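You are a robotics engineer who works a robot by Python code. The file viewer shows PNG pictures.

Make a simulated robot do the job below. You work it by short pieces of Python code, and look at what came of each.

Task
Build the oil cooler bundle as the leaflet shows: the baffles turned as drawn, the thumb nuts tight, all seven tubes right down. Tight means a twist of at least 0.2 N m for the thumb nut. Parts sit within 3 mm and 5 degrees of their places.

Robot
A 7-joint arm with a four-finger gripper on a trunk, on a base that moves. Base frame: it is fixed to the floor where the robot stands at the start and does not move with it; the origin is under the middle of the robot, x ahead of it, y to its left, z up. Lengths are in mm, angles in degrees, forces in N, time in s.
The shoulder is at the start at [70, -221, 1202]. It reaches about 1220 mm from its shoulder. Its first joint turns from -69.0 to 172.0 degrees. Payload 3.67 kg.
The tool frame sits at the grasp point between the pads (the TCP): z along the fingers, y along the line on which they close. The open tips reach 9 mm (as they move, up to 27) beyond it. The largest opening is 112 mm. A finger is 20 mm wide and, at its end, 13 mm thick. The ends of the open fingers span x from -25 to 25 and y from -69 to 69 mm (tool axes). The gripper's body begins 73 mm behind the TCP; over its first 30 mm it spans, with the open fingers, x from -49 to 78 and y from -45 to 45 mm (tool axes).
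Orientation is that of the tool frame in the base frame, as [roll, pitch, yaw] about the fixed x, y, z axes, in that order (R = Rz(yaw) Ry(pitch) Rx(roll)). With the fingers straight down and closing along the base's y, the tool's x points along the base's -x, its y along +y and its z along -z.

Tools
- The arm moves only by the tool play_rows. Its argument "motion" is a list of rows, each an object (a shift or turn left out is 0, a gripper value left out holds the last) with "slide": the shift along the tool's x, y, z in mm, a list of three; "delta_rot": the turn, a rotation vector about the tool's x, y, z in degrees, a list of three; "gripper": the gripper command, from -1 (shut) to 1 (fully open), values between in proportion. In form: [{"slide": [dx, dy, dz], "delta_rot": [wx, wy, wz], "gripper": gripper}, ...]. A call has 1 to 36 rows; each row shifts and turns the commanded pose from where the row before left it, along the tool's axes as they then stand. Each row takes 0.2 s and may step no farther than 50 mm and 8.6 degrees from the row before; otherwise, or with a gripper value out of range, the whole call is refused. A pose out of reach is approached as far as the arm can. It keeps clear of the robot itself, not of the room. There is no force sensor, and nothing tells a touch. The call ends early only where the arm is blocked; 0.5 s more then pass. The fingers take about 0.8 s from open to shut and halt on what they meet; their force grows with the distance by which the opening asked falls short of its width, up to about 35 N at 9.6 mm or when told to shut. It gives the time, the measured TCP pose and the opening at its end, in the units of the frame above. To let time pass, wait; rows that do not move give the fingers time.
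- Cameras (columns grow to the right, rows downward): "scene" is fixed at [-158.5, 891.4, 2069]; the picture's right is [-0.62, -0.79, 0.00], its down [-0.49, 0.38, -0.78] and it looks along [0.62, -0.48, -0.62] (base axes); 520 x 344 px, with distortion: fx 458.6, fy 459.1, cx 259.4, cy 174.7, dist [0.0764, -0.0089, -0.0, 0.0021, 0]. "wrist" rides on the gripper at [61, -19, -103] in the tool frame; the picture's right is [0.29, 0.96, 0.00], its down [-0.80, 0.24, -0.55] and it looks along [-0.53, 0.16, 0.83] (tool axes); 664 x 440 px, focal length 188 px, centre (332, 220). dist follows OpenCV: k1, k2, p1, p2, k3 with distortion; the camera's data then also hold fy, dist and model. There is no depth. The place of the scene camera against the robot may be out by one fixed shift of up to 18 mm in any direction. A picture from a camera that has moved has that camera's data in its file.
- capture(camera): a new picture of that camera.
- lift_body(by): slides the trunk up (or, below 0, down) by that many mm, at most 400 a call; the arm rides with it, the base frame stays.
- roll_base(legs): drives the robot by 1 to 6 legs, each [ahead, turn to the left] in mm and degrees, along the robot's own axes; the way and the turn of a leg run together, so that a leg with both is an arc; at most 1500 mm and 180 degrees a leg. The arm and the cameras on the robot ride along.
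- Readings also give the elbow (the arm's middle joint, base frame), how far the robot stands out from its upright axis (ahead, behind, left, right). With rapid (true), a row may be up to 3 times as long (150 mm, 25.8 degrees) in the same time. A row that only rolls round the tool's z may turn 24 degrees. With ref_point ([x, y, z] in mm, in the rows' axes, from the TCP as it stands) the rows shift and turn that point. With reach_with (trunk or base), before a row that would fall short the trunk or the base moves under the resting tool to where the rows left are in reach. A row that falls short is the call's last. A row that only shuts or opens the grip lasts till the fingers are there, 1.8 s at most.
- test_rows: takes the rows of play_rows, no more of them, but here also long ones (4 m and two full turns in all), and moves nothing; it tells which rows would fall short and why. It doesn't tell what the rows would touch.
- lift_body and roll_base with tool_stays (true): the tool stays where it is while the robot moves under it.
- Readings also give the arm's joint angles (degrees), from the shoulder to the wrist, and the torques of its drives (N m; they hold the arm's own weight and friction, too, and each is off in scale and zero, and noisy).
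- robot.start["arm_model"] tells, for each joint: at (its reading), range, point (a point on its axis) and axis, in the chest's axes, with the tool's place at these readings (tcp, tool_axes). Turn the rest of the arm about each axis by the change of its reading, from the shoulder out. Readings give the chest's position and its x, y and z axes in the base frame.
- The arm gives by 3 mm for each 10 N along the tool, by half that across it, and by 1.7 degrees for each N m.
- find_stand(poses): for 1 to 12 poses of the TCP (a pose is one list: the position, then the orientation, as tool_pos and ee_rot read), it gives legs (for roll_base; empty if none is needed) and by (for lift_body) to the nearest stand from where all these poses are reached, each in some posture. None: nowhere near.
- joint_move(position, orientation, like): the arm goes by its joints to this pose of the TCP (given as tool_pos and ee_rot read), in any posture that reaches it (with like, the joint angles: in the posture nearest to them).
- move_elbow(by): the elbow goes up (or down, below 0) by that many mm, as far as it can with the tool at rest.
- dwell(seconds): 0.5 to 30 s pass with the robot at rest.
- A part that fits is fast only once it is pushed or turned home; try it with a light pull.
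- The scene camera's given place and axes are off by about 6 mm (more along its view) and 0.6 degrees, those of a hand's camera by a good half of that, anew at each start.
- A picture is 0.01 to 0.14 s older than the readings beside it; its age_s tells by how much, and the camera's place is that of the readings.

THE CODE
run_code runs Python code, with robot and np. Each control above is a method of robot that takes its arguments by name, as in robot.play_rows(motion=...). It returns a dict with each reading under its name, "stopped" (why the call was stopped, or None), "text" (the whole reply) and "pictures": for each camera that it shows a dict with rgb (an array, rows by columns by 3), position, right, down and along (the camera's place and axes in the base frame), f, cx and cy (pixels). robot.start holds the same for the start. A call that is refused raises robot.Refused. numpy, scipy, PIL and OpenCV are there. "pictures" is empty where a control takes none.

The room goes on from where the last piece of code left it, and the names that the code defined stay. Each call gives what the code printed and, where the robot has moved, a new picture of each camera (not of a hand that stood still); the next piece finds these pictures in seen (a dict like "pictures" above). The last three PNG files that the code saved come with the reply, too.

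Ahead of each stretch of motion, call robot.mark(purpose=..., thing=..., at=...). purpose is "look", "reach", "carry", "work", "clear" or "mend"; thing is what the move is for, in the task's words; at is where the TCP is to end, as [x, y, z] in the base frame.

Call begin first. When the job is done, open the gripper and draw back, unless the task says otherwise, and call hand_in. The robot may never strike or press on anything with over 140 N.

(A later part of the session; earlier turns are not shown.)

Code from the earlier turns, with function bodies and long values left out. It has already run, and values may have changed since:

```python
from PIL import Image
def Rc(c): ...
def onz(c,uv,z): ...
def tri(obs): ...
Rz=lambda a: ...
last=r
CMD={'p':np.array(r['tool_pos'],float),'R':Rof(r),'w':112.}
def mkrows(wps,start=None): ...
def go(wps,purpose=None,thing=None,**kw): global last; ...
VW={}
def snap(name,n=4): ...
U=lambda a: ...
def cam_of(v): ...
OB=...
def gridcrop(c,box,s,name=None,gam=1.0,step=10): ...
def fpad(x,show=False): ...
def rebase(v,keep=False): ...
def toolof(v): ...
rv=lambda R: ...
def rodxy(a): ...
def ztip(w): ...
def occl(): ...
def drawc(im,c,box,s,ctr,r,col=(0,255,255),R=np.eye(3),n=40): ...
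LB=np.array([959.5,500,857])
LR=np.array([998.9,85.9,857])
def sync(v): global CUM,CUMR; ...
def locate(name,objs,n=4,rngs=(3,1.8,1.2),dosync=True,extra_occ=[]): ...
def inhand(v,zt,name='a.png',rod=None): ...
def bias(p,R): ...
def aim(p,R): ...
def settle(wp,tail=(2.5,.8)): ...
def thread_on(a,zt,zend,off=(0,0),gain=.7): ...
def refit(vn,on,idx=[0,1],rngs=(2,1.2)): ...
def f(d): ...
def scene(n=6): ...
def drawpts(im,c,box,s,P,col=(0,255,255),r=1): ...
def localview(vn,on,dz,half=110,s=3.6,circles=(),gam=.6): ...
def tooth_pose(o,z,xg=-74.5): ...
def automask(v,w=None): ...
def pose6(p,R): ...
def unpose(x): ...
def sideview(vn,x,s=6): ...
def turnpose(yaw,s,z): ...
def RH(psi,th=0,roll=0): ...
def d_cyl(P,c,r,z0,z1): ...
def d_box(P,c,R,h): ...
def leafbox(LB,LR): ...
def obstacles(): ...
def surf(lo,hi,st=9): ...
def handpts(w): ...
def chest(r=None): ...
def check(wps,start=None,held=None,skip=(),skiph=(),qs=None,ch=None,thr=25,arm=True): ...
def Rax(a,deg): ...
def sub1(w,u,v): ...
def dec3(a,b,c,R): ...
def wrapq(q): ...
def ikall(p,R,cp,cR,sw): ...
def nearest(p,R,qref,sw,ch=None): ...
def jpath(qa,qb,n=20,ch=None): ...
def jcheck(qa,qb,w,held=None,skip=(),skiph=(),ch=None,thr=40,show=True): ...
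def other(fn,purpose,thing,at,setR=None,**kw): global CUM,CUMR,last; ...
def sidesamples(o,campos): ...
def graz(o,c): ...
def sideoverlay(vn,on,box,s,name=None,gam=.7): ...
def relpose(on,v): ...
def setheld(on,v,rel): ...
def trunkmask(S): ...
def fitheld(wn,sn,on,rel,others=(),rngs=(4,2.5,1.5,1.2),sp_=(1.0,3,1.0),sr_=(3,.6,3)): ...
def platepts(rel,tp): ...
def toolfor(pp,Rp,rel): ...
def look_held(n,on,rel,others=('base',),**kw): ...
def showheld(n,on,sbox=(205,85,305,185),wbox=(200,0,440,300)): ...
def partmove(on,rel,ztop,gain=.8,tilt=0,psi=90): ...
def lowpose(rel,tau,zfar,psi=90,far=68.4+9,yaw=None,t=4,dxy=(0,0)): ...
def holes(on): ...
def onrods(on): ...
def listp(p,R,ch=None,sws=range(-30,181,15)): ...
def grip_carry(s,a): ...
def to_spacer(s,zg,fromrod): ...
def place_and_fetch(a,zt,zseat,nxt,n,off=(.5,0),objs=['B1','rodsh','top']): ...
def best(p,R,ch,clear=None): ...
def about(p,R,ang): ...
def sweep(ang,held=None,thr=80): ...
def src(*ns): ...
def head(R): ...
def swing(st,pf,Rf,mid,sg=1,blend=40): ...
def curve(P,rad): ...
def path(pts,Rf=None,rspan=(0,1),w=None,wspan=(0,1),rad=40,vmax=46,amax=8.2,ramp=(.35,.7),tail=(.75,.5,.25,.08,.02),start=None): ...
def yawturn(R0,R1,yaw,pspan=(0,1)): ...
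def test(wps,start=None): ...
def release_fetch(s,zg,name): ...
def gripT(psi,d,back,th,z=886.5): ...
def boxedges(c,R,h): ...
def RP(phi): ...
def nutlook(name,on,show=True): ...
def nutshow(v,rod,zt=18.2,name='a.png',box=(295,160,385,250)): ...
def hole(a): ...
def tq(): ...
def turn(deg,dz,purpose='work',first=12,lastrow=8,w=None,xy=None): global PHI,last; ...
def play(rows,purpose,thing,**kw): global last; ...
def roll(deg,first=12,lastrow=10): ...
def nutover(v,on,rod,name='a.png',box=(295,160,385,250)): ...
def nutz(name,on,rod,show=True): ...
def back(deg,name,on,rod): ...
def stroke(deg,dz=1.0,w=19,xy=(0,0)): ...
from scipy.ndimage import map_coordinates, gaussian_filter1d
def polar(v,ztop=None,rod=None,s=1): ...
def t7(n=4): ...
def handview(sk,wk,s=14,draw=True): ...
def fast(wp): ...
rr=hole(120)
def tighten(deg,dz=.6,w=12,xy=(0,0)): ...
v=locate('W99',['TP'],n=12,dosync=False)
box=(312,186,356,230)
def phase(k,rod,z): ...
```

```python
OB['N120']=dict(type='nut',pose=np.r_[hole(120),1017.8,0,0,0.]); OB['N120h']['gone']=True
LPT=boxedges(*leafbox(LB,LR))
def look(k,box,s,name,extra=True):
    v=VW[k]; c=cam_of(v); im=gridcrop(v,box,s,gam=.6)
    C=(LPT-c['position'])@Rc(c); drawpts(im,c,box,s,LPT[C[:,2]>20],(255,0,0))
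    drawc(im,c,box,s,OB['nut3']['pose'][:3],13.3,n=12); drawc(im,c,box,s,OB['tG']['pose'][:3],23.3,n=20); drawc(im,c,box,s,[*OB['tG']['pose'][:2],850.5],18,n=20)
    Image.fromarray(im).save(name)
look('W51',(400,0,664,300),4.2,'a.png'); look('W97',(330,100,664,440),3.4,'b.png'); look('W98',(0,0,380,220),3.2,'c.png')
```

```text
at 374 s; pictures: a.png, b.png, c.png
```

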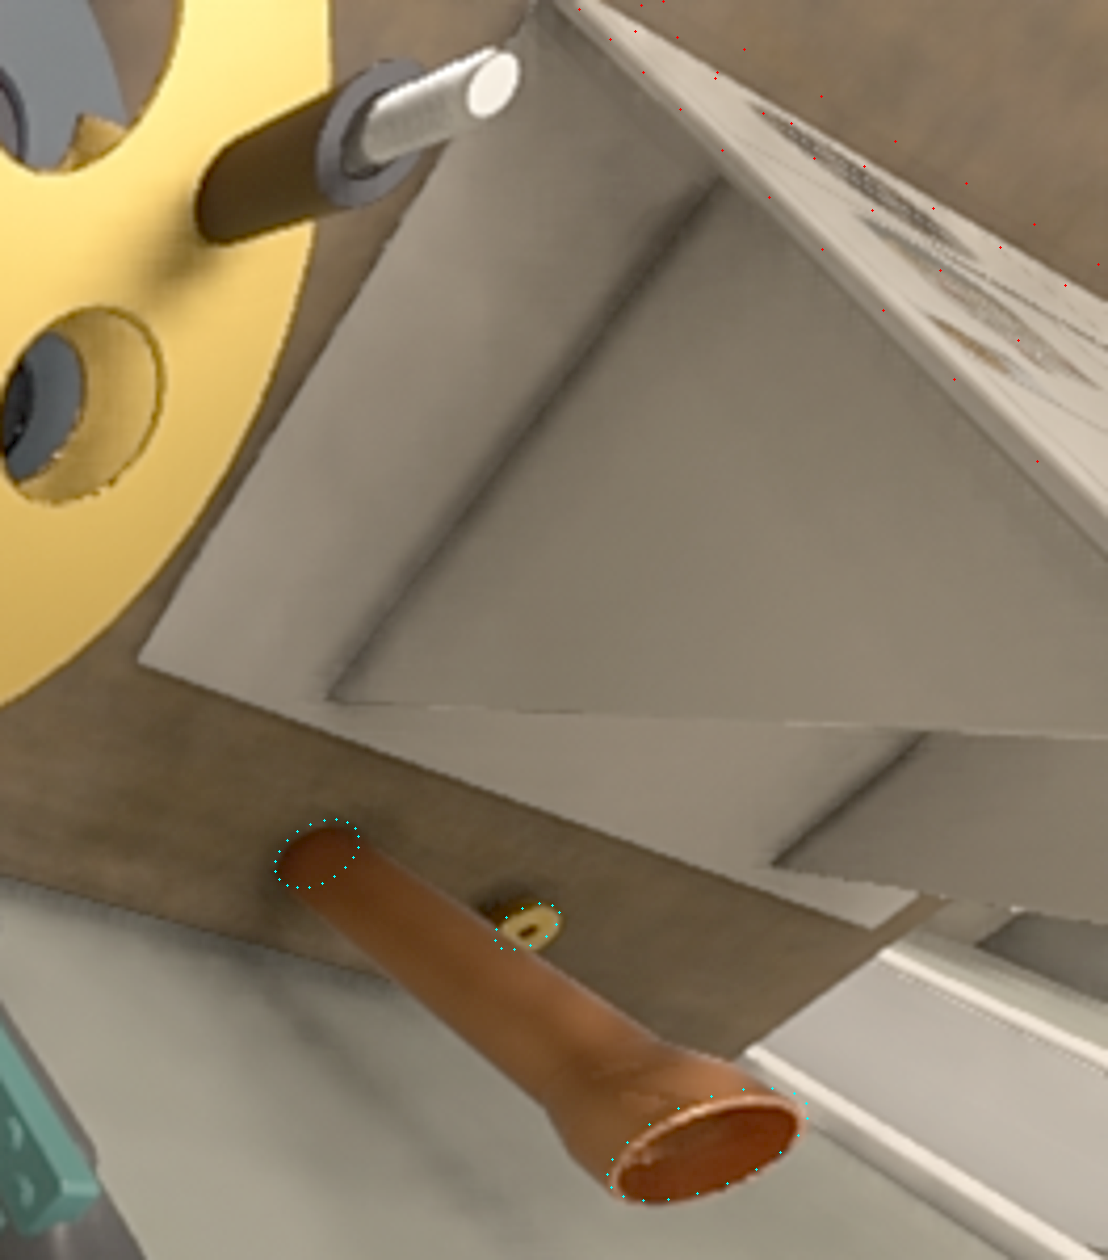

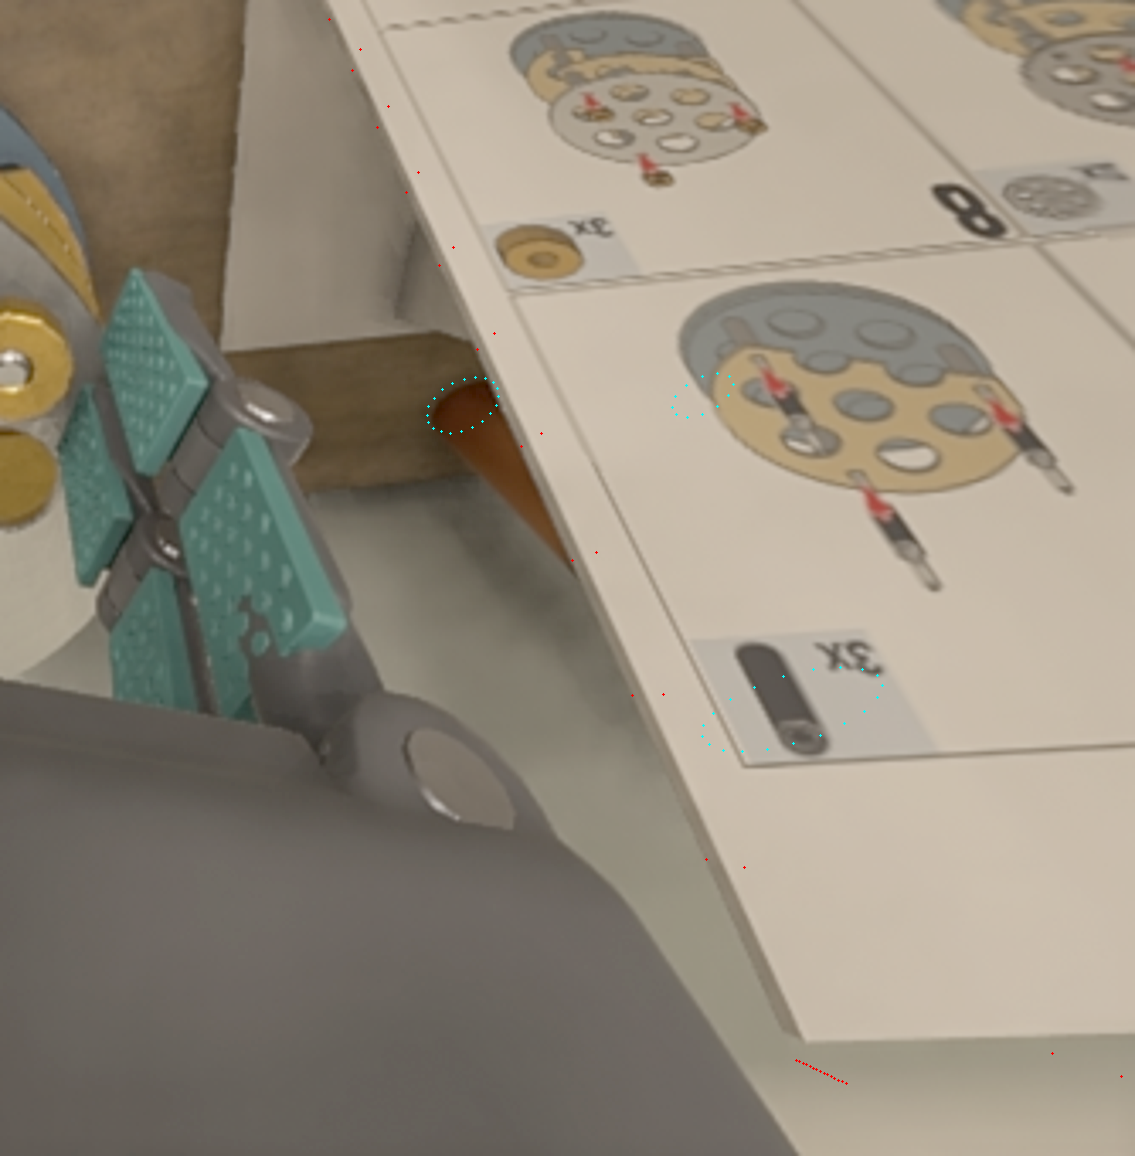

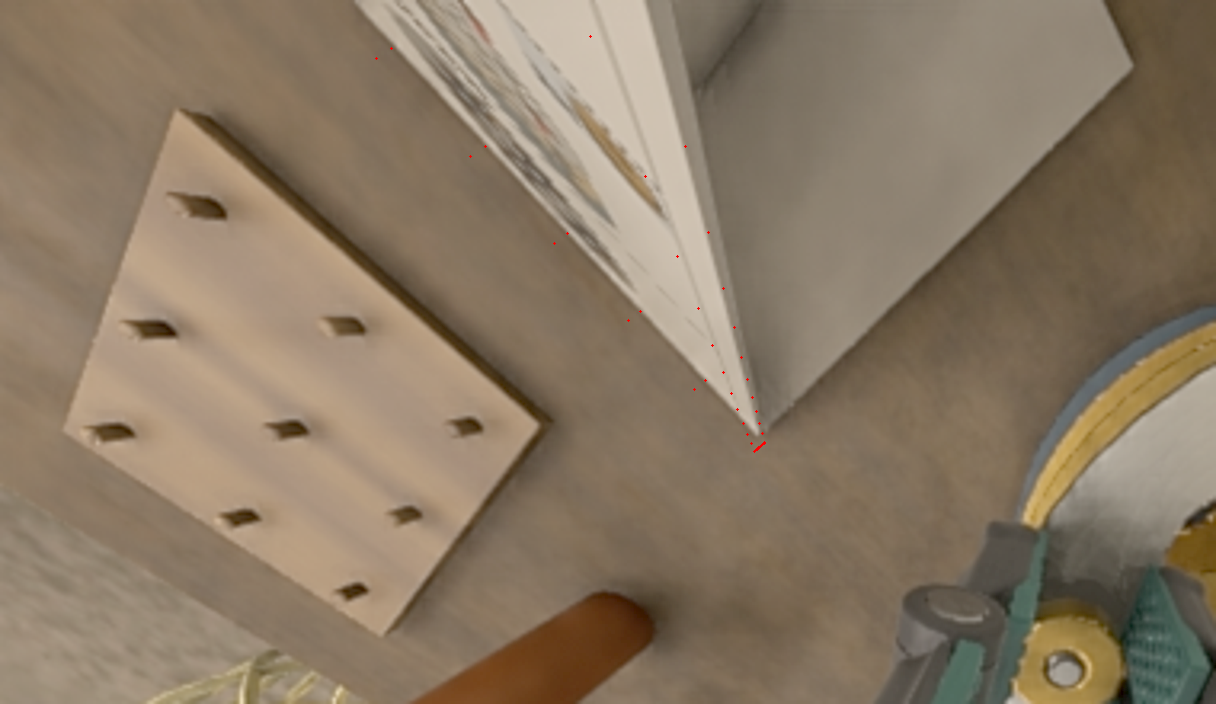

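```python
c=cam_of(VW['W51']); px=lambda x,y:np.array([400+x/4.2-.5,y/4.2-.5])
nw=U(6.9); wd=lambda P:round(-((np.array(P)-[1318,-60,0])@nw),1)
for n,(x,y),z in(('foot R',(138,662),851.5),('foot L',(872,930),851.5),('gusset1',(328,700),852),('gusset2',(772,866),852),('bench back1',(5,872),850),('bench back2',(380,982),850),('bench left',(800,1000),850),('nut3',(528,930),863.5),('tG',(706,1150),1024.2)):
    P=onz(c,px(x,y),z); print(n,P.round(1),'from wall',wd(P))
c2=cam_of(VW['W97']); px2=lambda x,y:np.array([330+x/3.4-.5,100+y/3.4-.5])
print('foot R',onz(c2,px2(222,352),851.5),'back',wd(onz(c2,px2(320,497),850)),wd(onz(c2,px2(450,483),850)))
# the leaflet's top right corner from two views
look('W80',(430,130,664,400),4.6,'a.png'); look('W53',(430,130,664,400),4.6,'b.png')
print(tri([(c2,px2(803,1040)),(cam_of(VW['W53']),np.array([589,376.]))]))
print(leafbox(LB,LR)[0]+leafbox(LB,LR)[1]@(leafbox(LB,LR)[2]*[1,1,0]))
```

```text
foot R [1191.7  103.4  851.5] from wall 105.8
foot L [1152.5  522.   851.5] from wall 94.4
gusset1 [1172.9  185.5  852. ] from wall 114.5
gusset2 [1149.4  437.4  852. ] from wall 107.6
bench back1 [1295.   111.6  850. ] from wall 2.2
bench back2 [1272.8  328.1  850. ] from wall -1.8
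bench left [1193.9  540.5  850. ] from wall 51.1
nut3 [1218.2  349.9  863.5] from wall 49.9
tG [1230.   240.6 1024.2] from wall 51.3
foot R [1192.52  103.7   851.5 ] back -4.4 -4.1
(array([1152.06,  101.64, 1114.32]), [0.2, 0.2])
[1148.91   98.16 1117.67]
at 374 s; pictures: a.png, b.png
```

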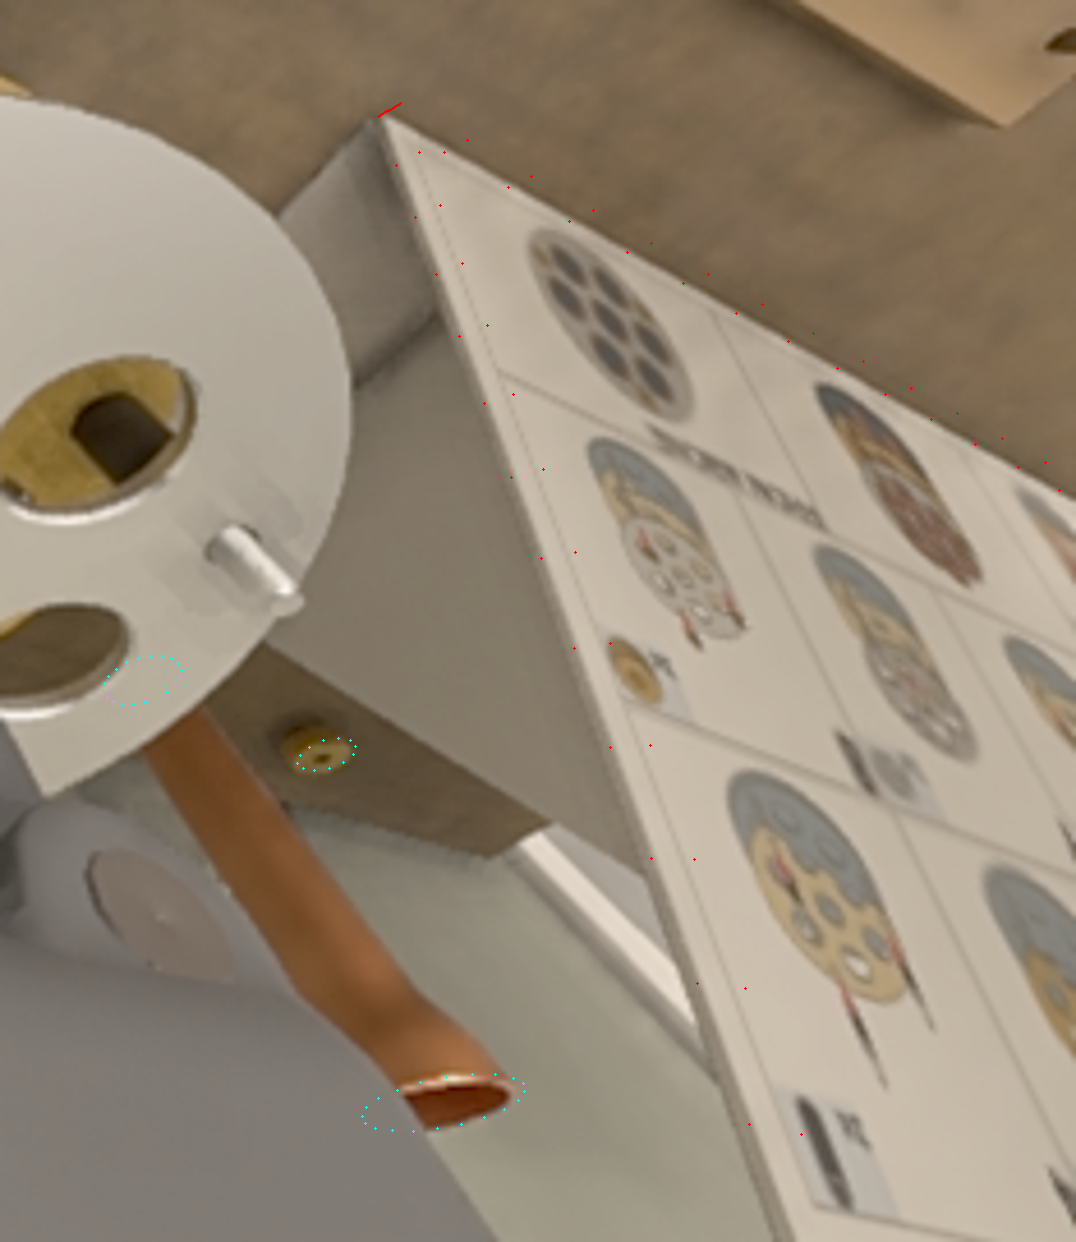

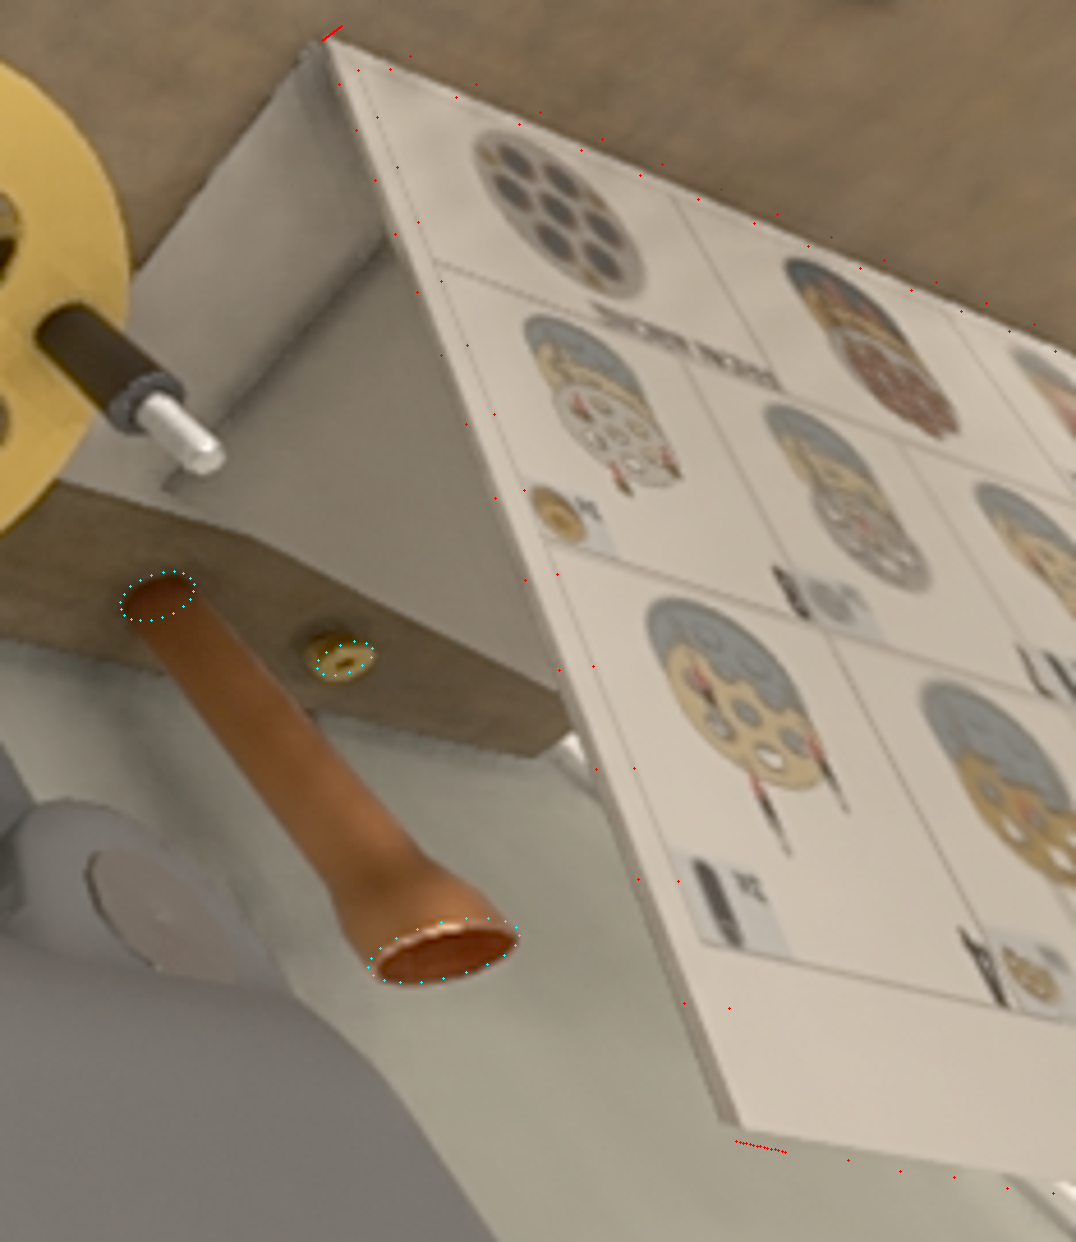

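```python
OB['nut3']['pose'][:2]=[1218.5,349.5]; OB['tG']['pose'][:2]=[1230,240.3]
eL=(LB-LR)/np.linalg.norm(LB-LR); TR=np.array([1153.3,101.6,1113.6]); BR=np.array([1002,87.3,851.5]); uL=(TR-BR); HL=np.linalg.norm(uL); uL/=HL
LBOX=((TR+BR)/2+eL*210,np.array([eL,uL,np.cross(eL,uL)]).T,np.array([211,HL/2+.5,2]))
def d_tri(P,A,B,C):
    n=np.cross(B-A,C-A); n/=np.linalg.norm(n); h=(P-A)@n; Q=P-h[:,None]*n; ins=np.ones(len(P),bool); d=np.full(len(P),1e9)
    for a,b in((A,B),(B,C),(C,A)):
        ins&=np.cross(b-a,Q-a)@n>=0; t=np.clip((P-a)@(b-a)/((b-a)@(b-a)),0,1); d=np.minimum(d,np.linalg.norm(P-a-t[:,None]*(b-a),axis=1))
    return np.where(ins,abs(h),d)-2
_obst0=globals().get('_obst0',obstacles)
def obstacles():
    O=_obst0(); O['leaflet']=lambda P:d_box(P,*LBOX)
    for k,s_,g in(('gus1',84,[1173,185.5,851]),('gus2',336,[1149.5,437.4,851])): O[k]=lambda P,s_=s_,g=g:d_tri(P,BR+eL*s_,np.array(g,float),BR+eL*s_+uL*HL*.9)
    return O
def Rtilt(phi,t): return Rax(U(96.9),-t)@RP(phi)     # top of the hand leans away from the wall
n3=OB['nut3']['pose']; Rg=Rtilt(89.8,5); pg=np.r_[n3[:2],864.5]-Rg[:,2]*18; print(pg,Rg[:,2])
check([dict(p=pg+[0,0,.1],R=Rg)],start=dict(p=pg,R=Rg,w=38),thr=45,arm=False)
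O=obstacles(); W=pg-221.5*Rg[:,2]; t=np.linspace(.1,1,30); cp,cR=chest(); b0=np.r_[last['robot x, y, heading'][:2],0]
for hd in(45,60,75,90):
  for up_ in(0,55):
    ch=(b0+Rz(hd-4.5)@(cp-b0)+[0,0,up_],Rz(hd-4.5)@cR); s=''
    for sw in(-15,0,15,30):
        for q,m,e in ikall(pg,Rg,*ch,sw):
            if q[5]<0 and m>-20 and q[1]<100: s+=' | sw%d cl %d m %d'%(sw,(O['leaflet'](W+t[:,None]*(e-W))-(40+25*t)).min(),m)+(' '+str(q.round(0)) if sw==0 else '')
    print(hd,up_,s)
```

```text
[1216.94  349.31  882.43] [ 0.09  0.01 -1.  ]
1 rows; near: {('hand', 'bench'): (2.1, 0), ('hand', 'wall'): (14.3, 0), ('hand', 'tG'): (39.8, 0), ('hand', 'nut3'): (5.5, 0), ('hand', 'gus2'): (32.0, 0), ('neck', 'wall'): (28.8, 0), ('ball', 'wall'): (26.5, 0), ('ball', 'leaflet'): (22.3, 0)}
45 0  | sw-15 cl 0 m 25 | sw0 cl 3 m 33 [109.  11.  -4.  72.  -4. -32. 120.] | sw15 cl 5 m 36 | sw30 cl 5 m 24
45 55  | sw-15 cl 1 m 26 | sw0 cl 4 m 34 [104.  11.  -3.  68.  -4. -31. 120.] | sw15 cl 6 m 36 | sw30 cl 6 m 24
60 0  | sw-15 cl 4 m 40 | sw0 cl 7 m 49 [115.  27. -12.  81.  -4. -26. 118.] | sw15 cl 9 m 33 | sw30 cl 9 m 20
60 55  | sw-15 cl 5 m 42 | sw0 cl 8 m 50 [109.  28.  -9.  78.  -5. -25. 118.] | sw15 cl 10 m 33 | sw30 cl 11 m 20
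75 0  | sw-15 cl 6 m 51 | sw0 cl 9 m 45 [124.  43. -25.  87.  -4. -22. 114.] | sw15 cl 11 m 33 | sw30 cl 11 m 19
75 55  | sw-15 cl 8 m 57 | sw0 cl 11 m 52 [117.  45. -20.  84.  -5. -20. 114.] | sw15 cl 13 m 32 | sw30 cl 12 m 18
90 0  | sw-15 cl 7 m 41 | sw0 cl 10 m 28 [141.  57. -46.  90.  -4. -21. 109.] | sw15 cl 11 m 13 | sw30 cl 11 m -7
90 55  | sw-15 cl 9 m 48 | sw0 cl 12 m 36 [134.  61. -40.  87.  -4. -18. 109.] | sw15 cl 13 m 21 | sw30 cl 12 m -1
at 374 s; pictures: none, as the robot has not moved
```

```python
HD=72; ch3=(b0+Rz(HD-4.5)@(cp-b0),Rz(HD-4.5)@cR)
for nm,p_,R_ in(('park',[1170,-30,1100],RP(90)),('rod0',[*hole(0),1037],RP(0)),('nut3 up',[1203,347,1075],Rtilt(90,3.5)),('tG',[1230,240,1030],RP(90)),('tG up',[1230,240,1230],RP(90)),('insert',[1203,-33,1200],RP(90))):
    print(nm); listp(p_,R_,ch3,sws=(-15,0,15,30))
print('now'); listp([1170,-30,1100],RP(90),sws=(-15,0,15))
```

```text
park
 sw -15 [154.  33. -72. 110.  28. -34.  57.] margin 16 elbow [ 897.   84. 1701.]
 sw -15 [ 154.   33.  -72.  110. -152.   34. -123.] margin 12 elbow [ 897.   84. 1701.]
 sw -15 [-26. 147. 108. 110.  28. -34.  57.] margin 0 elbow [ 897.   84. 1701.]
 sw -15 [ -26.  147.  108.  110. -152.   34. -123.] margin 0 elbow [ 897.   84. 1701.]
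 sw 0 [168.  37. -71. 110.   0. -31.  80.] margin 2 elbow [ 893.  -16. 1715.]
 sw 0 [-12. 143. 109. 110.   0. -31.  80.] margin 4 elbow [ 893.  -16. 1715.]
 sw 15 [  3. 139. 109. 110. -27. -34. 104.] margin 8 elbow [ 887. -116. 1701.]
 sw 15 [  3. 139. 109. 110. 153.  34. -76.] margin 8 elbow [ 887. -116. 1701.]
 sw 30 [ 18. 135. 108. 110. -48. -42. 120.] margin 12 elbow [ 882. -210. 1663.]
 sw 30 [ 18. 135. 108. 110. 132.  42. -60.] margin 12 elbow [ 882. -210. 1663.]
rod0
 sw -15 [151.  44. -70.  98.  27. -35. -32.] margin 19 elbow [ 961.   57. 1633.]
 sw -15 [ 151.   44.  -70.   98. -153.   35.  148.] margin 11 elbow [ 961.   57. 1633.]
 sw -15 [-29. 136. 110.  98.  27. -35. -32.] margin 11 elbow [ 961.   57. 1633.]
 sw -15 [ -29.  136.  110.   98. -153.   35.  148.] margin 11 elbow [ 961.   57. 1633.]
 sw 0 [165.  47. -70.  98.   0. -32. -12.] margin 5 elbow [ 954.  -34. 1645.]
 sw 0 [-15. 133. 110.  98.   0. -32. -12.] margin 14 elbow [ 954.  -34. 1645.]
 sw 15 [  1. 129. 108.  98. -27. -35.   9.] margin 18 elbow [ 945. -125. 1633.]
 sw 15 [   1.  129.  108.   98.  153.   35. -171.] margin 1 elbow [ 945. -125. 1633.]
 sw 30 [ 18. 126. 104.  98. -48. -42.  24.] margin 21 elbow [ 935. -210. 1598.]
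 sw 30 [  18.  126.  104.   98.  132.   42. -156.] margin 16 elbow [ 935. -210. 1598.]
nut3 up
 sw -15 [134.  23. -40.  94.  23. -37.  94.] margin 36 elbow [ 861.  271. 1640.]
 sw -15 [ 134.   23.  -40.   94. -157.   37.  -86.] margin 7 elbow [ 861.  271. 1640.]
 sw 0 [141.  31. -33.  94.  -2. -35. 113.] margin 29 elbow [ 903.  194. 1652.]
 sw 15 [148.  40. -26.  94. -27. -38. 132.] margin 22 elbow [ 943.  116. 1640.]
 sw 15 [148.  40. -26.  94. 153.  38. -48.] margin 11 elbow [ 943.  116. 1640.]
 sw 30 [153.  50. -19.  94. -47. -45. 145.] margin 17 elbow [ 980.   43. 1606.]
 sw 30 [153.  50. -19.  94. 133.  45. -35.] margin 17 elbow [ 980.   43. 1606.]
tG
 sw -15 [134.  31. -45.  94.  25. -37.  83.] margin 36 elbow [ 915.  224. 1615.]
 sw -15 [ 134.   31.  -45.   94. -155.   37.  -97.] margin 9 elbow [ 915.  224. 1615.]
 sw 0 [143.  39. -39.  94.   0. -34. 102.] margin 27 elbow [ 945.  142. 1627.]
 sw 0 [-37. 141. 141.  94.   0. -34. 102.] margin 6 elbow [ 945.  142. 1627.]
 sw 15 [151.  47. -35.  94. -25. -37. 121.] margin 19 elbow [ 973.   58. 1615.]
 sw 15 [151.  47. -35.  94. 155.  37. -59.] margin 9 elbow [ 973.   58. 1615.]
 sw 15 [-29. 133. 145.  94. -25. -37. 121.] margin 2 elbow [ 973.   58. 1615.]
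 sw 15 [-29. 133. 145.  94. 155.  37. -59.] margin 2 elbow [ 973.   58. 1615.]
 sw 30 [161.  56. -31.  94. -46. -44. 136.] margin 9 elbow [ 996.  -21. 1582.]
 sw 30 [161.  56. -31.  94. 134.  44. -44.] margin 9 elbow [ 996.  -21. 1582.]
tG up
 sw -15 [147.  22. -54.  93.  19. -52.  88.] margin 23 elbow [ 831.  195. 1718.]
 sw -15 [ 147.   22.  -54.   93. -161.   52.  -92.] margin 3 elbow [ 831.  195. 1718.]
 sw 0 [156.  28. -47.  93.   0. -50. 102.] margin 14 elbow [ 858.  112. 1729.]
 sw 15 [165.  36. -41.  93. -19. -52. 117.] margin 5 elbow [ 888.   30. 1718.]
 sw 15 [165.  36. -41.  93. 161.  52. -63.] margin 3 elbow [ 888.   30. 1718.]
 sw 15 [-15. 144. 139.  93. -19. -52. 117.] margin 3 elbow [ 888.   30. 1718.]
 sw 15 [-15. 144. 139.  93. 161.  52. -63.] margin 3 elbow [ 888.   30. 1718.]
 sw 30 [ -7. 136. 145.  93. -36. -57. 129.] margin 2 elbow [ 920.  -45. 1684.]
 sw 30 [ -7. 136. 145.  93. 144.  57. -51.] margin 2 elbow [ 920.  -45. 1684.]
insert
 sw -15 [158.  28. -76. 104.  21. -45.  63.] margin 12 elbow [ 858.   81. 1737.]
 sw -15 [ 158.   28.  -76.  104. -159.   45. -117.] margin 5 elbow [ 858.   81. 1737.]
 sw 15 [  3. 145. 110. 104. -21. -45.  98.] margin 2 elbow [ 848. -111. 1737.]
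 sw 15 [  3. 145. 110. 104. 159.  45. -82.] margin 2 elbow [ 848. -111. 1737.]
 sw 30 [ 17. 141. 112. 104. -39. -51. 112.] margin 6 elbow [ 848. -201. 1700.]
 sw 30 [ 17. 141. 112. 104. 141.  51. -68.] margin 6 elbow [ 848. -201. 1700.]
now
 sw -15 [129. -16.  -6.  83.  20. -48.  83.] margin 7 elbow [ 792.  -39. 1620.]
 sw -15 [ 129.  -16.   -6.   83. -160.   48.  -97.] margin 4 elbow [ 792.  -39. 1620.]
 sw 0 [129.  -7.   6.  83.  -0. -46.  97.] margin 16 elbow [ 811. -116. 1630.]
 sw 15 [127.   2.  17.  83. -21. -48. 111.] margin 25 elbow [ 829. -192. 1620.]
 sw 15 [127.   2.  17.  83. 159.  48. -69.] margin 5 elbow [ 829. -192. 1620.]
at 374 s; pictures: none, as the robot has not moved
```

```python
sync(VW['W99']); c0=CMD['p'].copy()
go([dict(w=38)],'clear','thumb nut')
Rg=Rtilt(89.8,3.5)
wp=path([[c0[0],c0[1],1092],[1175,-15,1098]],Rg,rspan=(.2,1),rad=35,vmax=30,tail=(.7,.35,.1))
check(wp,thr=40)
go(wp,'clear','thumb nut')
r=other(robot.roll_base,'reach','thumb nut',CMD['p'],legs=[[0,55.5]],tool_stays=True)
print(r['robot x, y, heading'])
v=locate('W100',['TP'],n=6)
```

```text
t 374.3 pos [1101.3, -2.1, 1034.9] rot [179.9, -0.2, 22.6] w 38.2 | err [-2.12 -0.26  1.49] [-0.3  -0.23 -0.62] | stopped None
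   q [129.4, -15.3, 1.8, 92.8, 14.1, -36.1, 163.6] tq [43.92, 4.82, -2.92, -15.62, -0.03, -0.12, -0.13] elbow [790.6, -43.2, 1623.0] chest [306.8, 0.3, 1332.5]
13 rows; near: {('hand', 'rod120'): (16.0, 0), ('hand', 'TP'): (8.1, 0), ('hand', 'N120'): (5.8, 0)}
  q min [128.45 -14.92   2.02  83.92 -14.74 -42.55 107.79   0.  ] max [132.93  -1.7   13.48  93.16  13.82 -36.88 163.01   0.  ] end [128.45  -1.7   13.48  83.92 -14.74 -42.55 107.79   0.  ] elbow [ 819.77 -156.85 1627.6 ]
t 377.2 pos [1174.8, -15.3, 1101.0] rot [176.3, 0.2, 96.3] w 38.2 | err [-0.2 -0.3  3. ] [-0.18 -0.22 -0.6 ] | stopped None
   q [128.6, -2.1, 13.2, 84.1, -14.5, -42.4, 108.4] tq [48.26, 1.99, 4.13, -16.72, 0.0, 0.16, -0.19] elbow [815.8, -154.4, 1628.9] chest [307.1, -0.3, 1333.9]
t 386.2 pos [1173.5, -5.1, 1100.3] rot [176.1, 0.1, 96.8] w 38.2 | err [0. 0. 0.] [0. 0. 0.] | stopped None
   q [162.8, 36.0, -48.2, 111.1, -18.9, -27.7, 103.1] tq [20.24, -23.31, 4.84, -13.87, -0.07, 0.19, -0.15] elbow [888.8, -84.1, 1714.4] chest [306.4, -0.5, 1334.2]
[303.6, 1.0, 60.6]
W100 TP:149,0.18
  tool [1174.44   -6.12 1099.83] [176.06   0.09  96.88] d [ 0.87 -1.49 -0.49 -0.04 -0.09  0.09] -cmd [ 0.94 -1.02 -0.47] [ 0.01 -0.04  0.08] cum [ 0.94 -1.02 -0.47] [ 0.01 -0.04  0.08]
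at 386 s; pictures: scene, wrist
```

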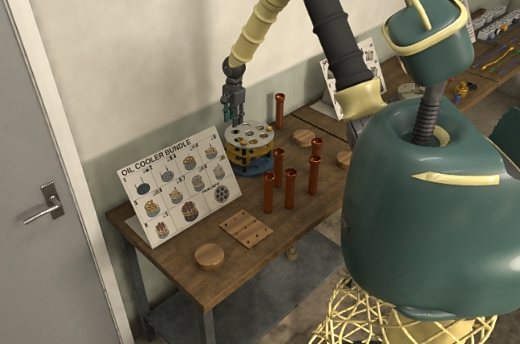

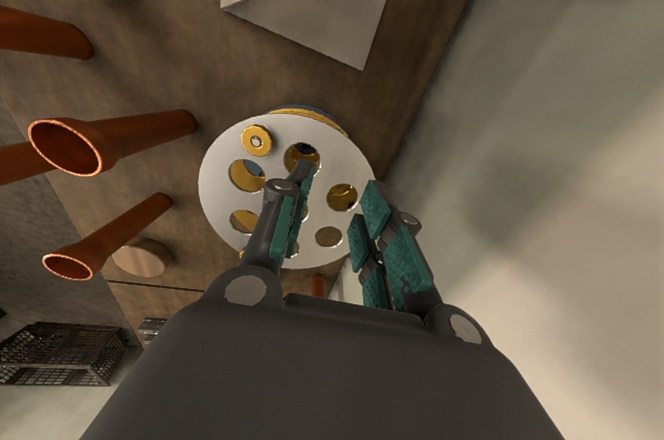

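```python
n3=OB['nut3']['pose']; ax_=-Rg[:,2]; pg=np.r_[n3[:2],864.0]+ax_*18.5
def onaxis(z): return pg+ax_*(z-pg[2])/ax_[2]
pa=onaxis(1090)-3*U(6.9); pb=pa-U(96.9)*290
wp=path([[pb[0],pb[1],1096],pa,onaxis(975)],Rg,rad=[45,45],vmax=40,ramp=(.3,.6,.85))
q=check(wp,thr=40); test(wp)
_,st2=mkrows(wp); check(path([pg],start=st2,vmax=20),start=st2,qs=q,thr=40)
```

```text
17 rows; near: {('hand', 'leaflet'): (26.8, 11), ('hand', 'wall'): (18.9, 16), ('ball', 'wall'): (25.9, 16), ('neck', 'wall'): (30.2, 16), ('neck', 'leaflet'): (36.1, 16)}
  q min [124.75  25.07 -47.08  85.2  -18.74 -37.31 103.4    0.  ] max [161.72  37.37 -14.28 109.75  -7.91 -28.22 120.15   0.  ] end [124.75  27.17 -14.28  85.2   -7.91 -32.32 119.84   0.  ] elbow [ 942.23  176.66 1566.28]
17 every row is in reach
9 rows; near: {('hand', 'wall'): (13.2, 7), ('hand', 'leaflet'): (30.0, 0), ('neck', 'wall'): (24.6, 8), ('neck', 'leaflet'): (36.1, 2), ('ball', 'wall'): (20.2, 8), ('hand', 'tG'): (37.5, 3), ('ball', 'leaflet'): (27.1, 5), ('hand', 'nut3'): (5.8, 8), ('hand', 'gus2'): (34.9, 8), ('hand', 'bench'): (2.9, 8), ('forearm', 'leaflet'): (12.6, 8)}
  q min [115.1   27.32 -14.02  80.2   -7.88 -31.98 119.3    0.  ] max [124.06  28.98 -10.52  84.9   -7.28 -28.55 119.81   0.  ] end [115.1   28.98 -10.52  80.2   -7.28 -28.55 119.3    0.  ] elbow [ 966.34  194.44 1493.06]
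at 386 s; pictures: scene, wrist
```

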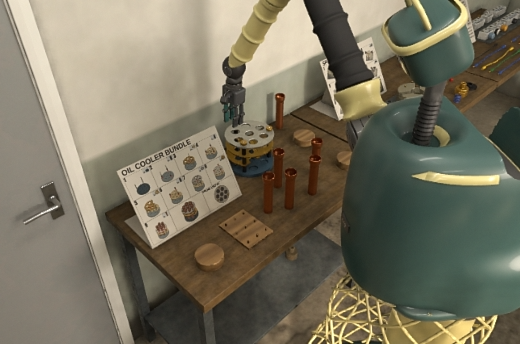

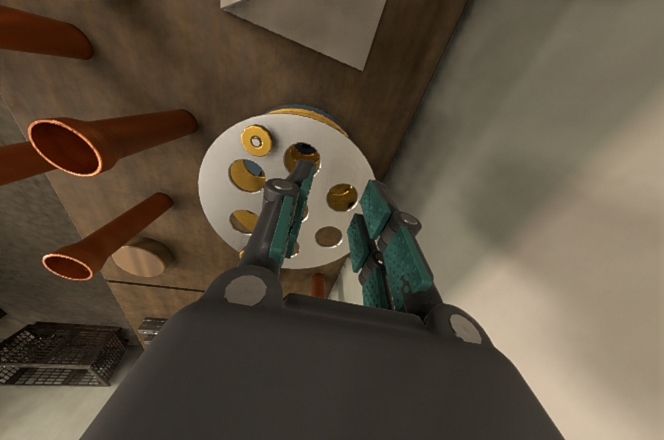

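```python
wp=path([[pb[0]-3,pb[1],1096],pa-2*U(6.9),onaxis(980)-4*U(6.9)],Rg,rad=[45,45],vmax=32,ramp=(.3,.6,.85))
check(wp,thr=30)
go(wp,'reach','thumb nut')
v=snap('W101',8); rebase(v); automask(v); v['occl']=occl(); sync(v)
refit('W101','nut3',rngs=(4,2,1.2))
box=(200,0,664,340); im=gridcrop(v,box,2.6,gam=.6); c=cam_of(v)
WP=np.array([[*(np.array([1318,-60])+s_*U(96.9)[:2]),850] for s_ in range(200,620,10)]); drawpts(im,c,box,2.6,WP,(255,0,0))
drawc(im,c,box,2.6,OB['nut3']['pose'][:3],13.3,n=12); Image.fromarray(im).save('a.png'); print(CMD['p'])
```

```text
20 rows; near: {('hand', 'leaflet'): (23.8, 14), ('hand', 'wall'): (23.2, 19)}
  q min [125.49  25.05 -47.3   86.07 -18.79 -37.38 103.34   0.  ] max [161.91  37.14 -14.53 110.03  -7.99 -28.07 120.31   0.  ] end [125.49  26.88 -14.53  86.07  -7.99 -32.17 120.06   0.  ] elbow [ 939.3  175.9 1572.1]
t 390.5 pos [1207.8, 349.5, 981.5] rot [176.6, -0.1, 96.7] w 38.2 | err [0.31 1.33 1.5 ] [ 0.09  0.11 -0.2 ] | stopped None
   q [125.7, 26.9, -14.5, 86.0, -7.8, -32.5, 120.0] tq [42.33, -10.34, 1.36, -15.26, 0.01, 0.11, -0.2] elbow [940.7, 177.8, 1573.4] chest [306.7, -1.0, 1334.1]
refit nut3 [1220.83  351.03  863.5     0.      0.      0.  ] [2.33 1.53 0.   0.   0.   0.  ] {('W101', 'nut3'): (14, 0.12)}
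[1208.53  349.99  980.55]
at 390 s; pictures: scene, wrist, a.png
```

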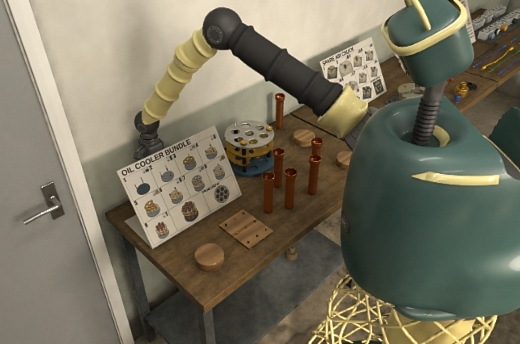

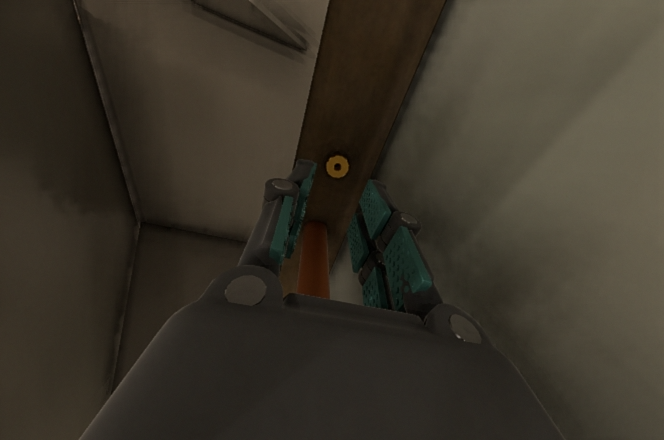

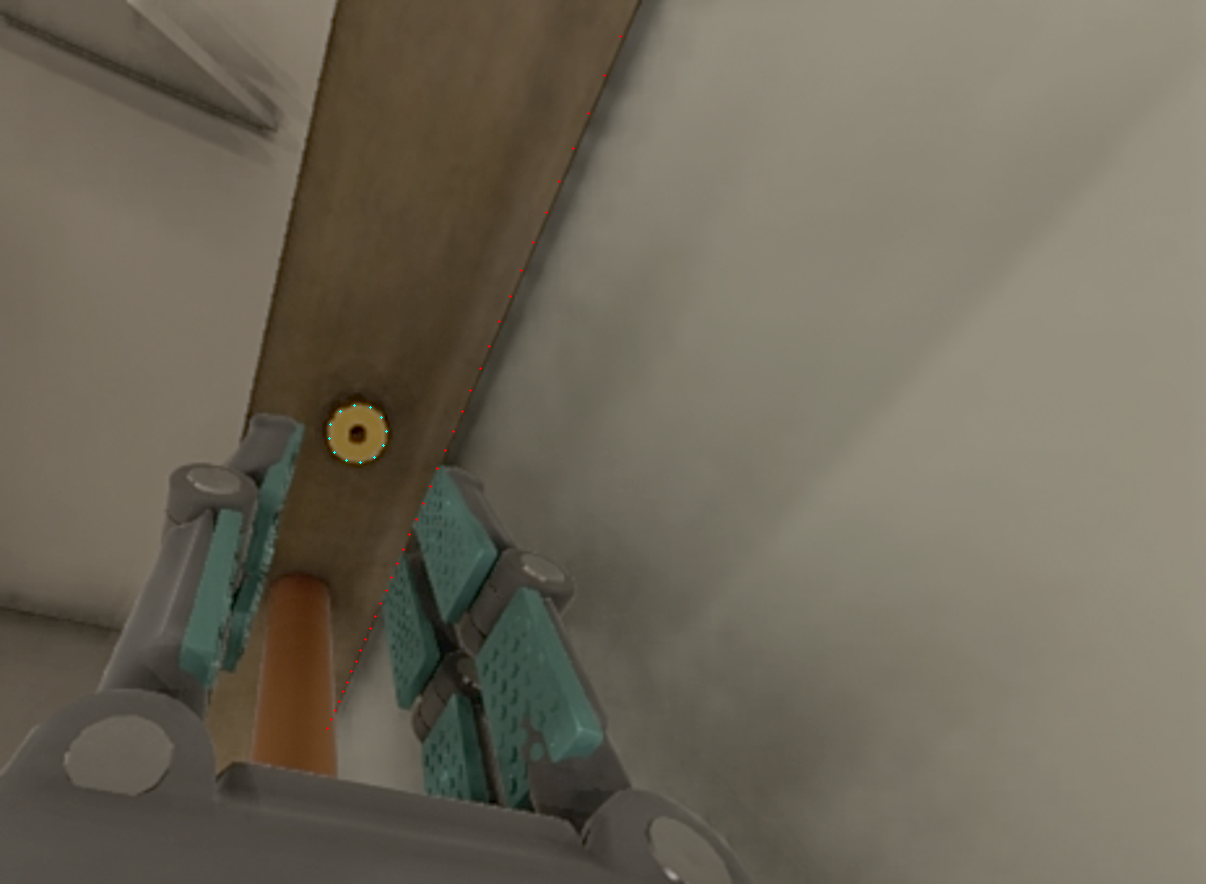

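```python
Rg=Rtilt(89.8,4); n3=OB['nut3']['pose']; ax_=-Rg[:,2]; pg=np.r_[n3[:2],864.0]+ax_*18.5
wp=path([onaxis(902)-1.5*U(6.9)],Rg,vmax=20,rspan=(0,.5),tail=(.7,.4,.15,.03)); check(wp,thr=25)
go(wp,'reach','thumb nut')
a=nutlook('W102','nut3')
S=scene(8); gridcrop(S,(115,105,195,185),10,'b.png',gam=.7)
check([dict(p=CMD['p']+[0,0,.1])],thr=30);
```

```text
8 rows; near: {('hand', 'wall'): (14.0, 7), ('ball', 'wall'): (22.7, 7), ('hand', 'nut3'): (13.6, 7), ('hand', 'bench'): (22.2, 7), ('forearm', 'leaflet'): (22.9, 7)}
  q min [117.2   26.95 -14.23  81.58  -7.77 -32.12 119.68   0.  ] max [124.75  28.29 -11.56  85.47  -7.42 -28.68 120.04   0.  ] end [117.2   28.29 -11.56  81.58  -7.42 -28.68 119.68   0.  ] elbow [ 960.64  193.08 1509.67]
t 392.2 pos [1217.9, 350.1, 902.7] rot [176.0, -0.1, 96.8] w 38.2 | err [ 1.2  -0.43  0.7 ] [ 0.1   0.01 -0.1 ] | stopped None
   q [117.6, 28.5, -11.6, 82.0, -7.7, -28.5, 119.8] tq [43.52, -8.64, 1.54, -14.68, 0.05, 0.29, -0.28] elbow [961.8, 192.6, 1509.6] chest [306.7, -0.5, 1332.0]
refit nut3 [1220.97  351.45  863.5     0.      0.      0.  ] [0.14 0.42 0.   0.   0.   0.  ] {('W102', 'nut3'): (14, 0.2)}
  nut in tool [ 0.45  0.96 39.05] tool [1217.39  350.45  902.39]
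1 rows; near: {('hand', 'bench'): (22.6, 0), ('hand', 'wall'): (13.3, 0), ('hand', 'nut3'): (13.6, 0), ('neck', 'wall'): (25.7, 0), ('ball', 'wall'): (22.0, 0), ('ball', 'leaflet'): (26.8, 0), ('forearm', 'leaflet'): (23.7, 0)}
  q min [117.53  28.53 -11.51  81.69  -7.68 -28.75 119.77   0.  ] max [117.53  28.53 -11.51  81.69  -7.68 -28.75 119.77   0.  ] end [117.53  28.53 -11.51  81.69  -7.68 -28.75 119.77   0.  ] elbow [ 961.28  191.04 1509.5 ]
at 392 s; pictures: scene, wrist, a.png, b.png
```

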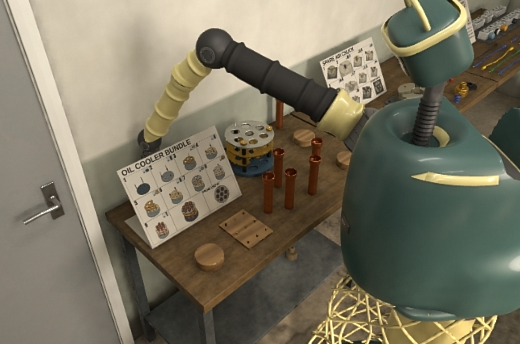

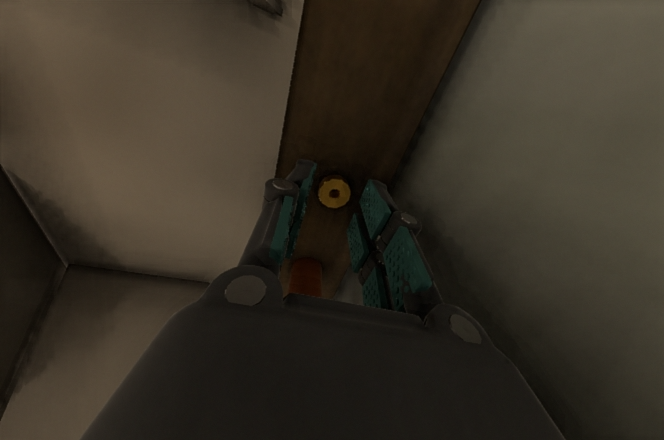

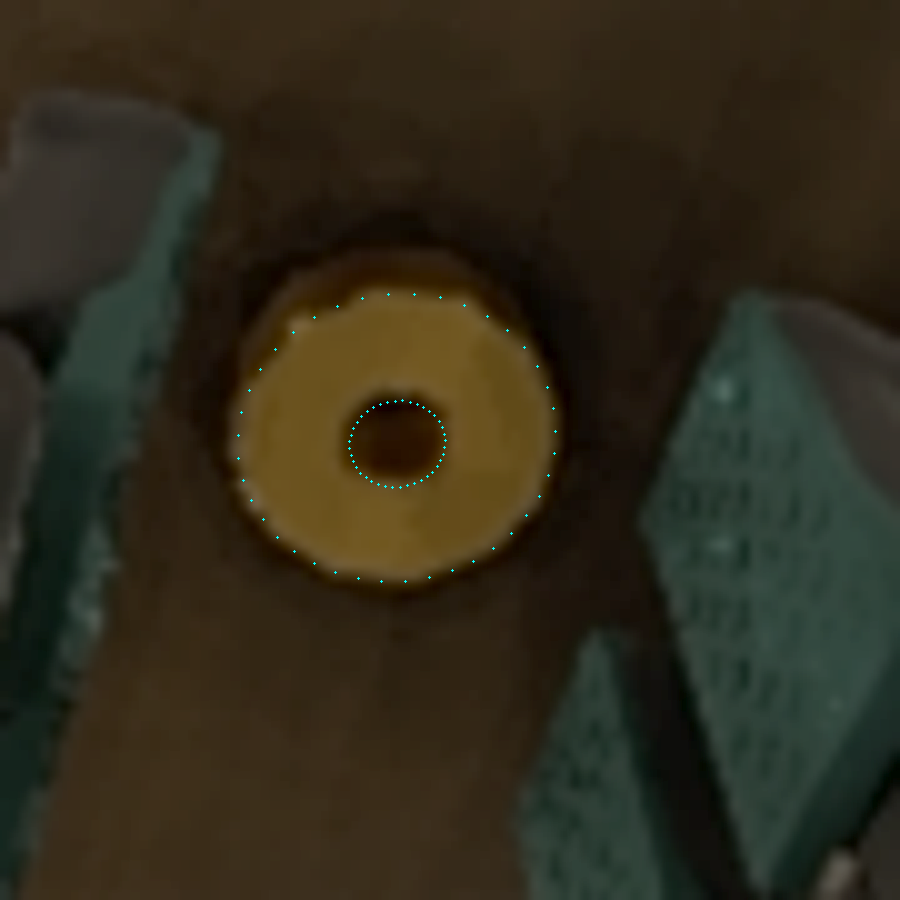

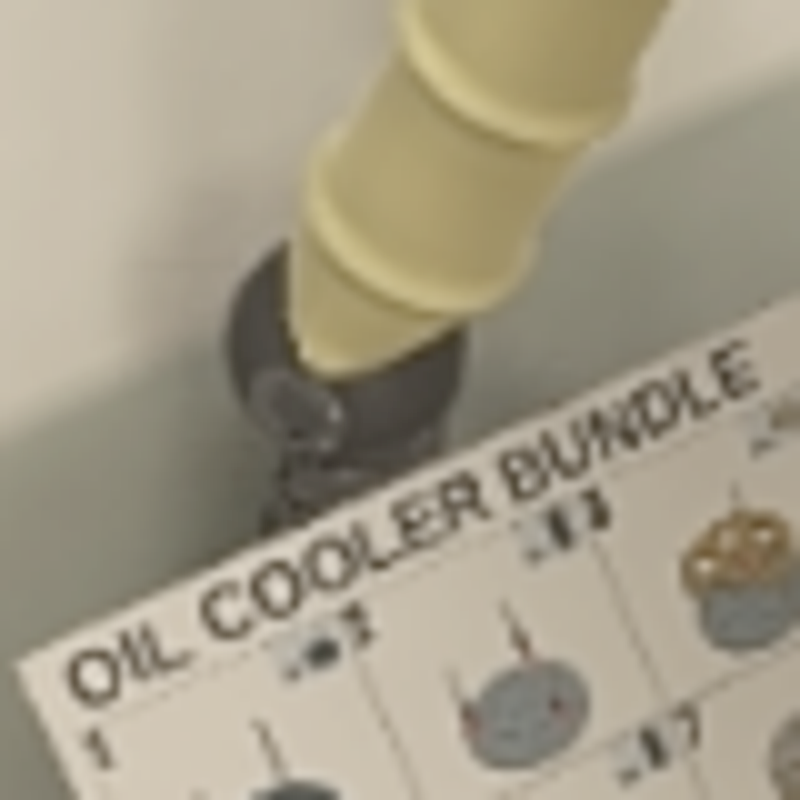

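```python
n3=OB['nut3']['pose']; pg=np.r_[n3[:2],863.8]+ax_*18.7-.5*U(6.9)
wp=path([pg],Rg,vmax=8,ramp=(.6,),tail=(.7,.35,.1)); check(wp,thr=20)
go(wp,'reach','thumb nut')
a=nutlook('W103','nut3')
rr=hole(0)
for phi in(-125,-118,-112,-105,135,142,150): 
    P=handpts(38)@RP(phi).T+np.r_[rr,1036]; print(phi,round(obstacles()['wall'](P).min(),1),end='; ')
```

```text
5 rows; near: {('hand', 'wall'): (11.4, 4), ('hand', 'nut3'): (5.8, 2), ('hand', 'bench'): (2.6, 4), ('forearm', 'leaflet'): (12.5, 4)}
  q min [115.25  28.58 -11.33  80.24  -7.65 -28.62 119.68   0.  ] max [117.02  28.76 -10.66  81.38  -7.54 -28.24 119.75   0.  ] end [115.25  28.76 -10.66  80.24  -7.54 -28.24 119.68   0.  ] elbow [ 965.44  195.66 1492.3 ]
t 393.4 pos [1218.6, 350.4, 881.5] rot [176.0, -0.1, 96.8] w 38.2 | err [-0.58 -0.83 -0.95] [ 0.1   0.01 -0.1 ] | stopped None
   q [115.5, 28.7, -10.9, 80.7, -7.2, -27.8, 119.5] tq [43.18, -10.26, 1.18, -14.81, 0.08, 0.22, -0.16] elbow [963.9, 195.7, 1495.9] chest [306.7, -0.5, 1332.0]
refit nut3 [1220.64  351.36  863.5     0.      0.      0.  ] [-0.33 -0.09  0.    0.    0.    0.  ] {('W103', 'nut3'): (12, 0.2)}
  nut in tool [ 0.4   1.24 18.39] tool [1218.18  350.61  881.76]
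-125 -3.9; -118 2.7; -112 9.2; -105 17.7; 135 19.6; 142 12.2; 150 4.8;
at 393 s; pictures: scene, wrist, a.png
```

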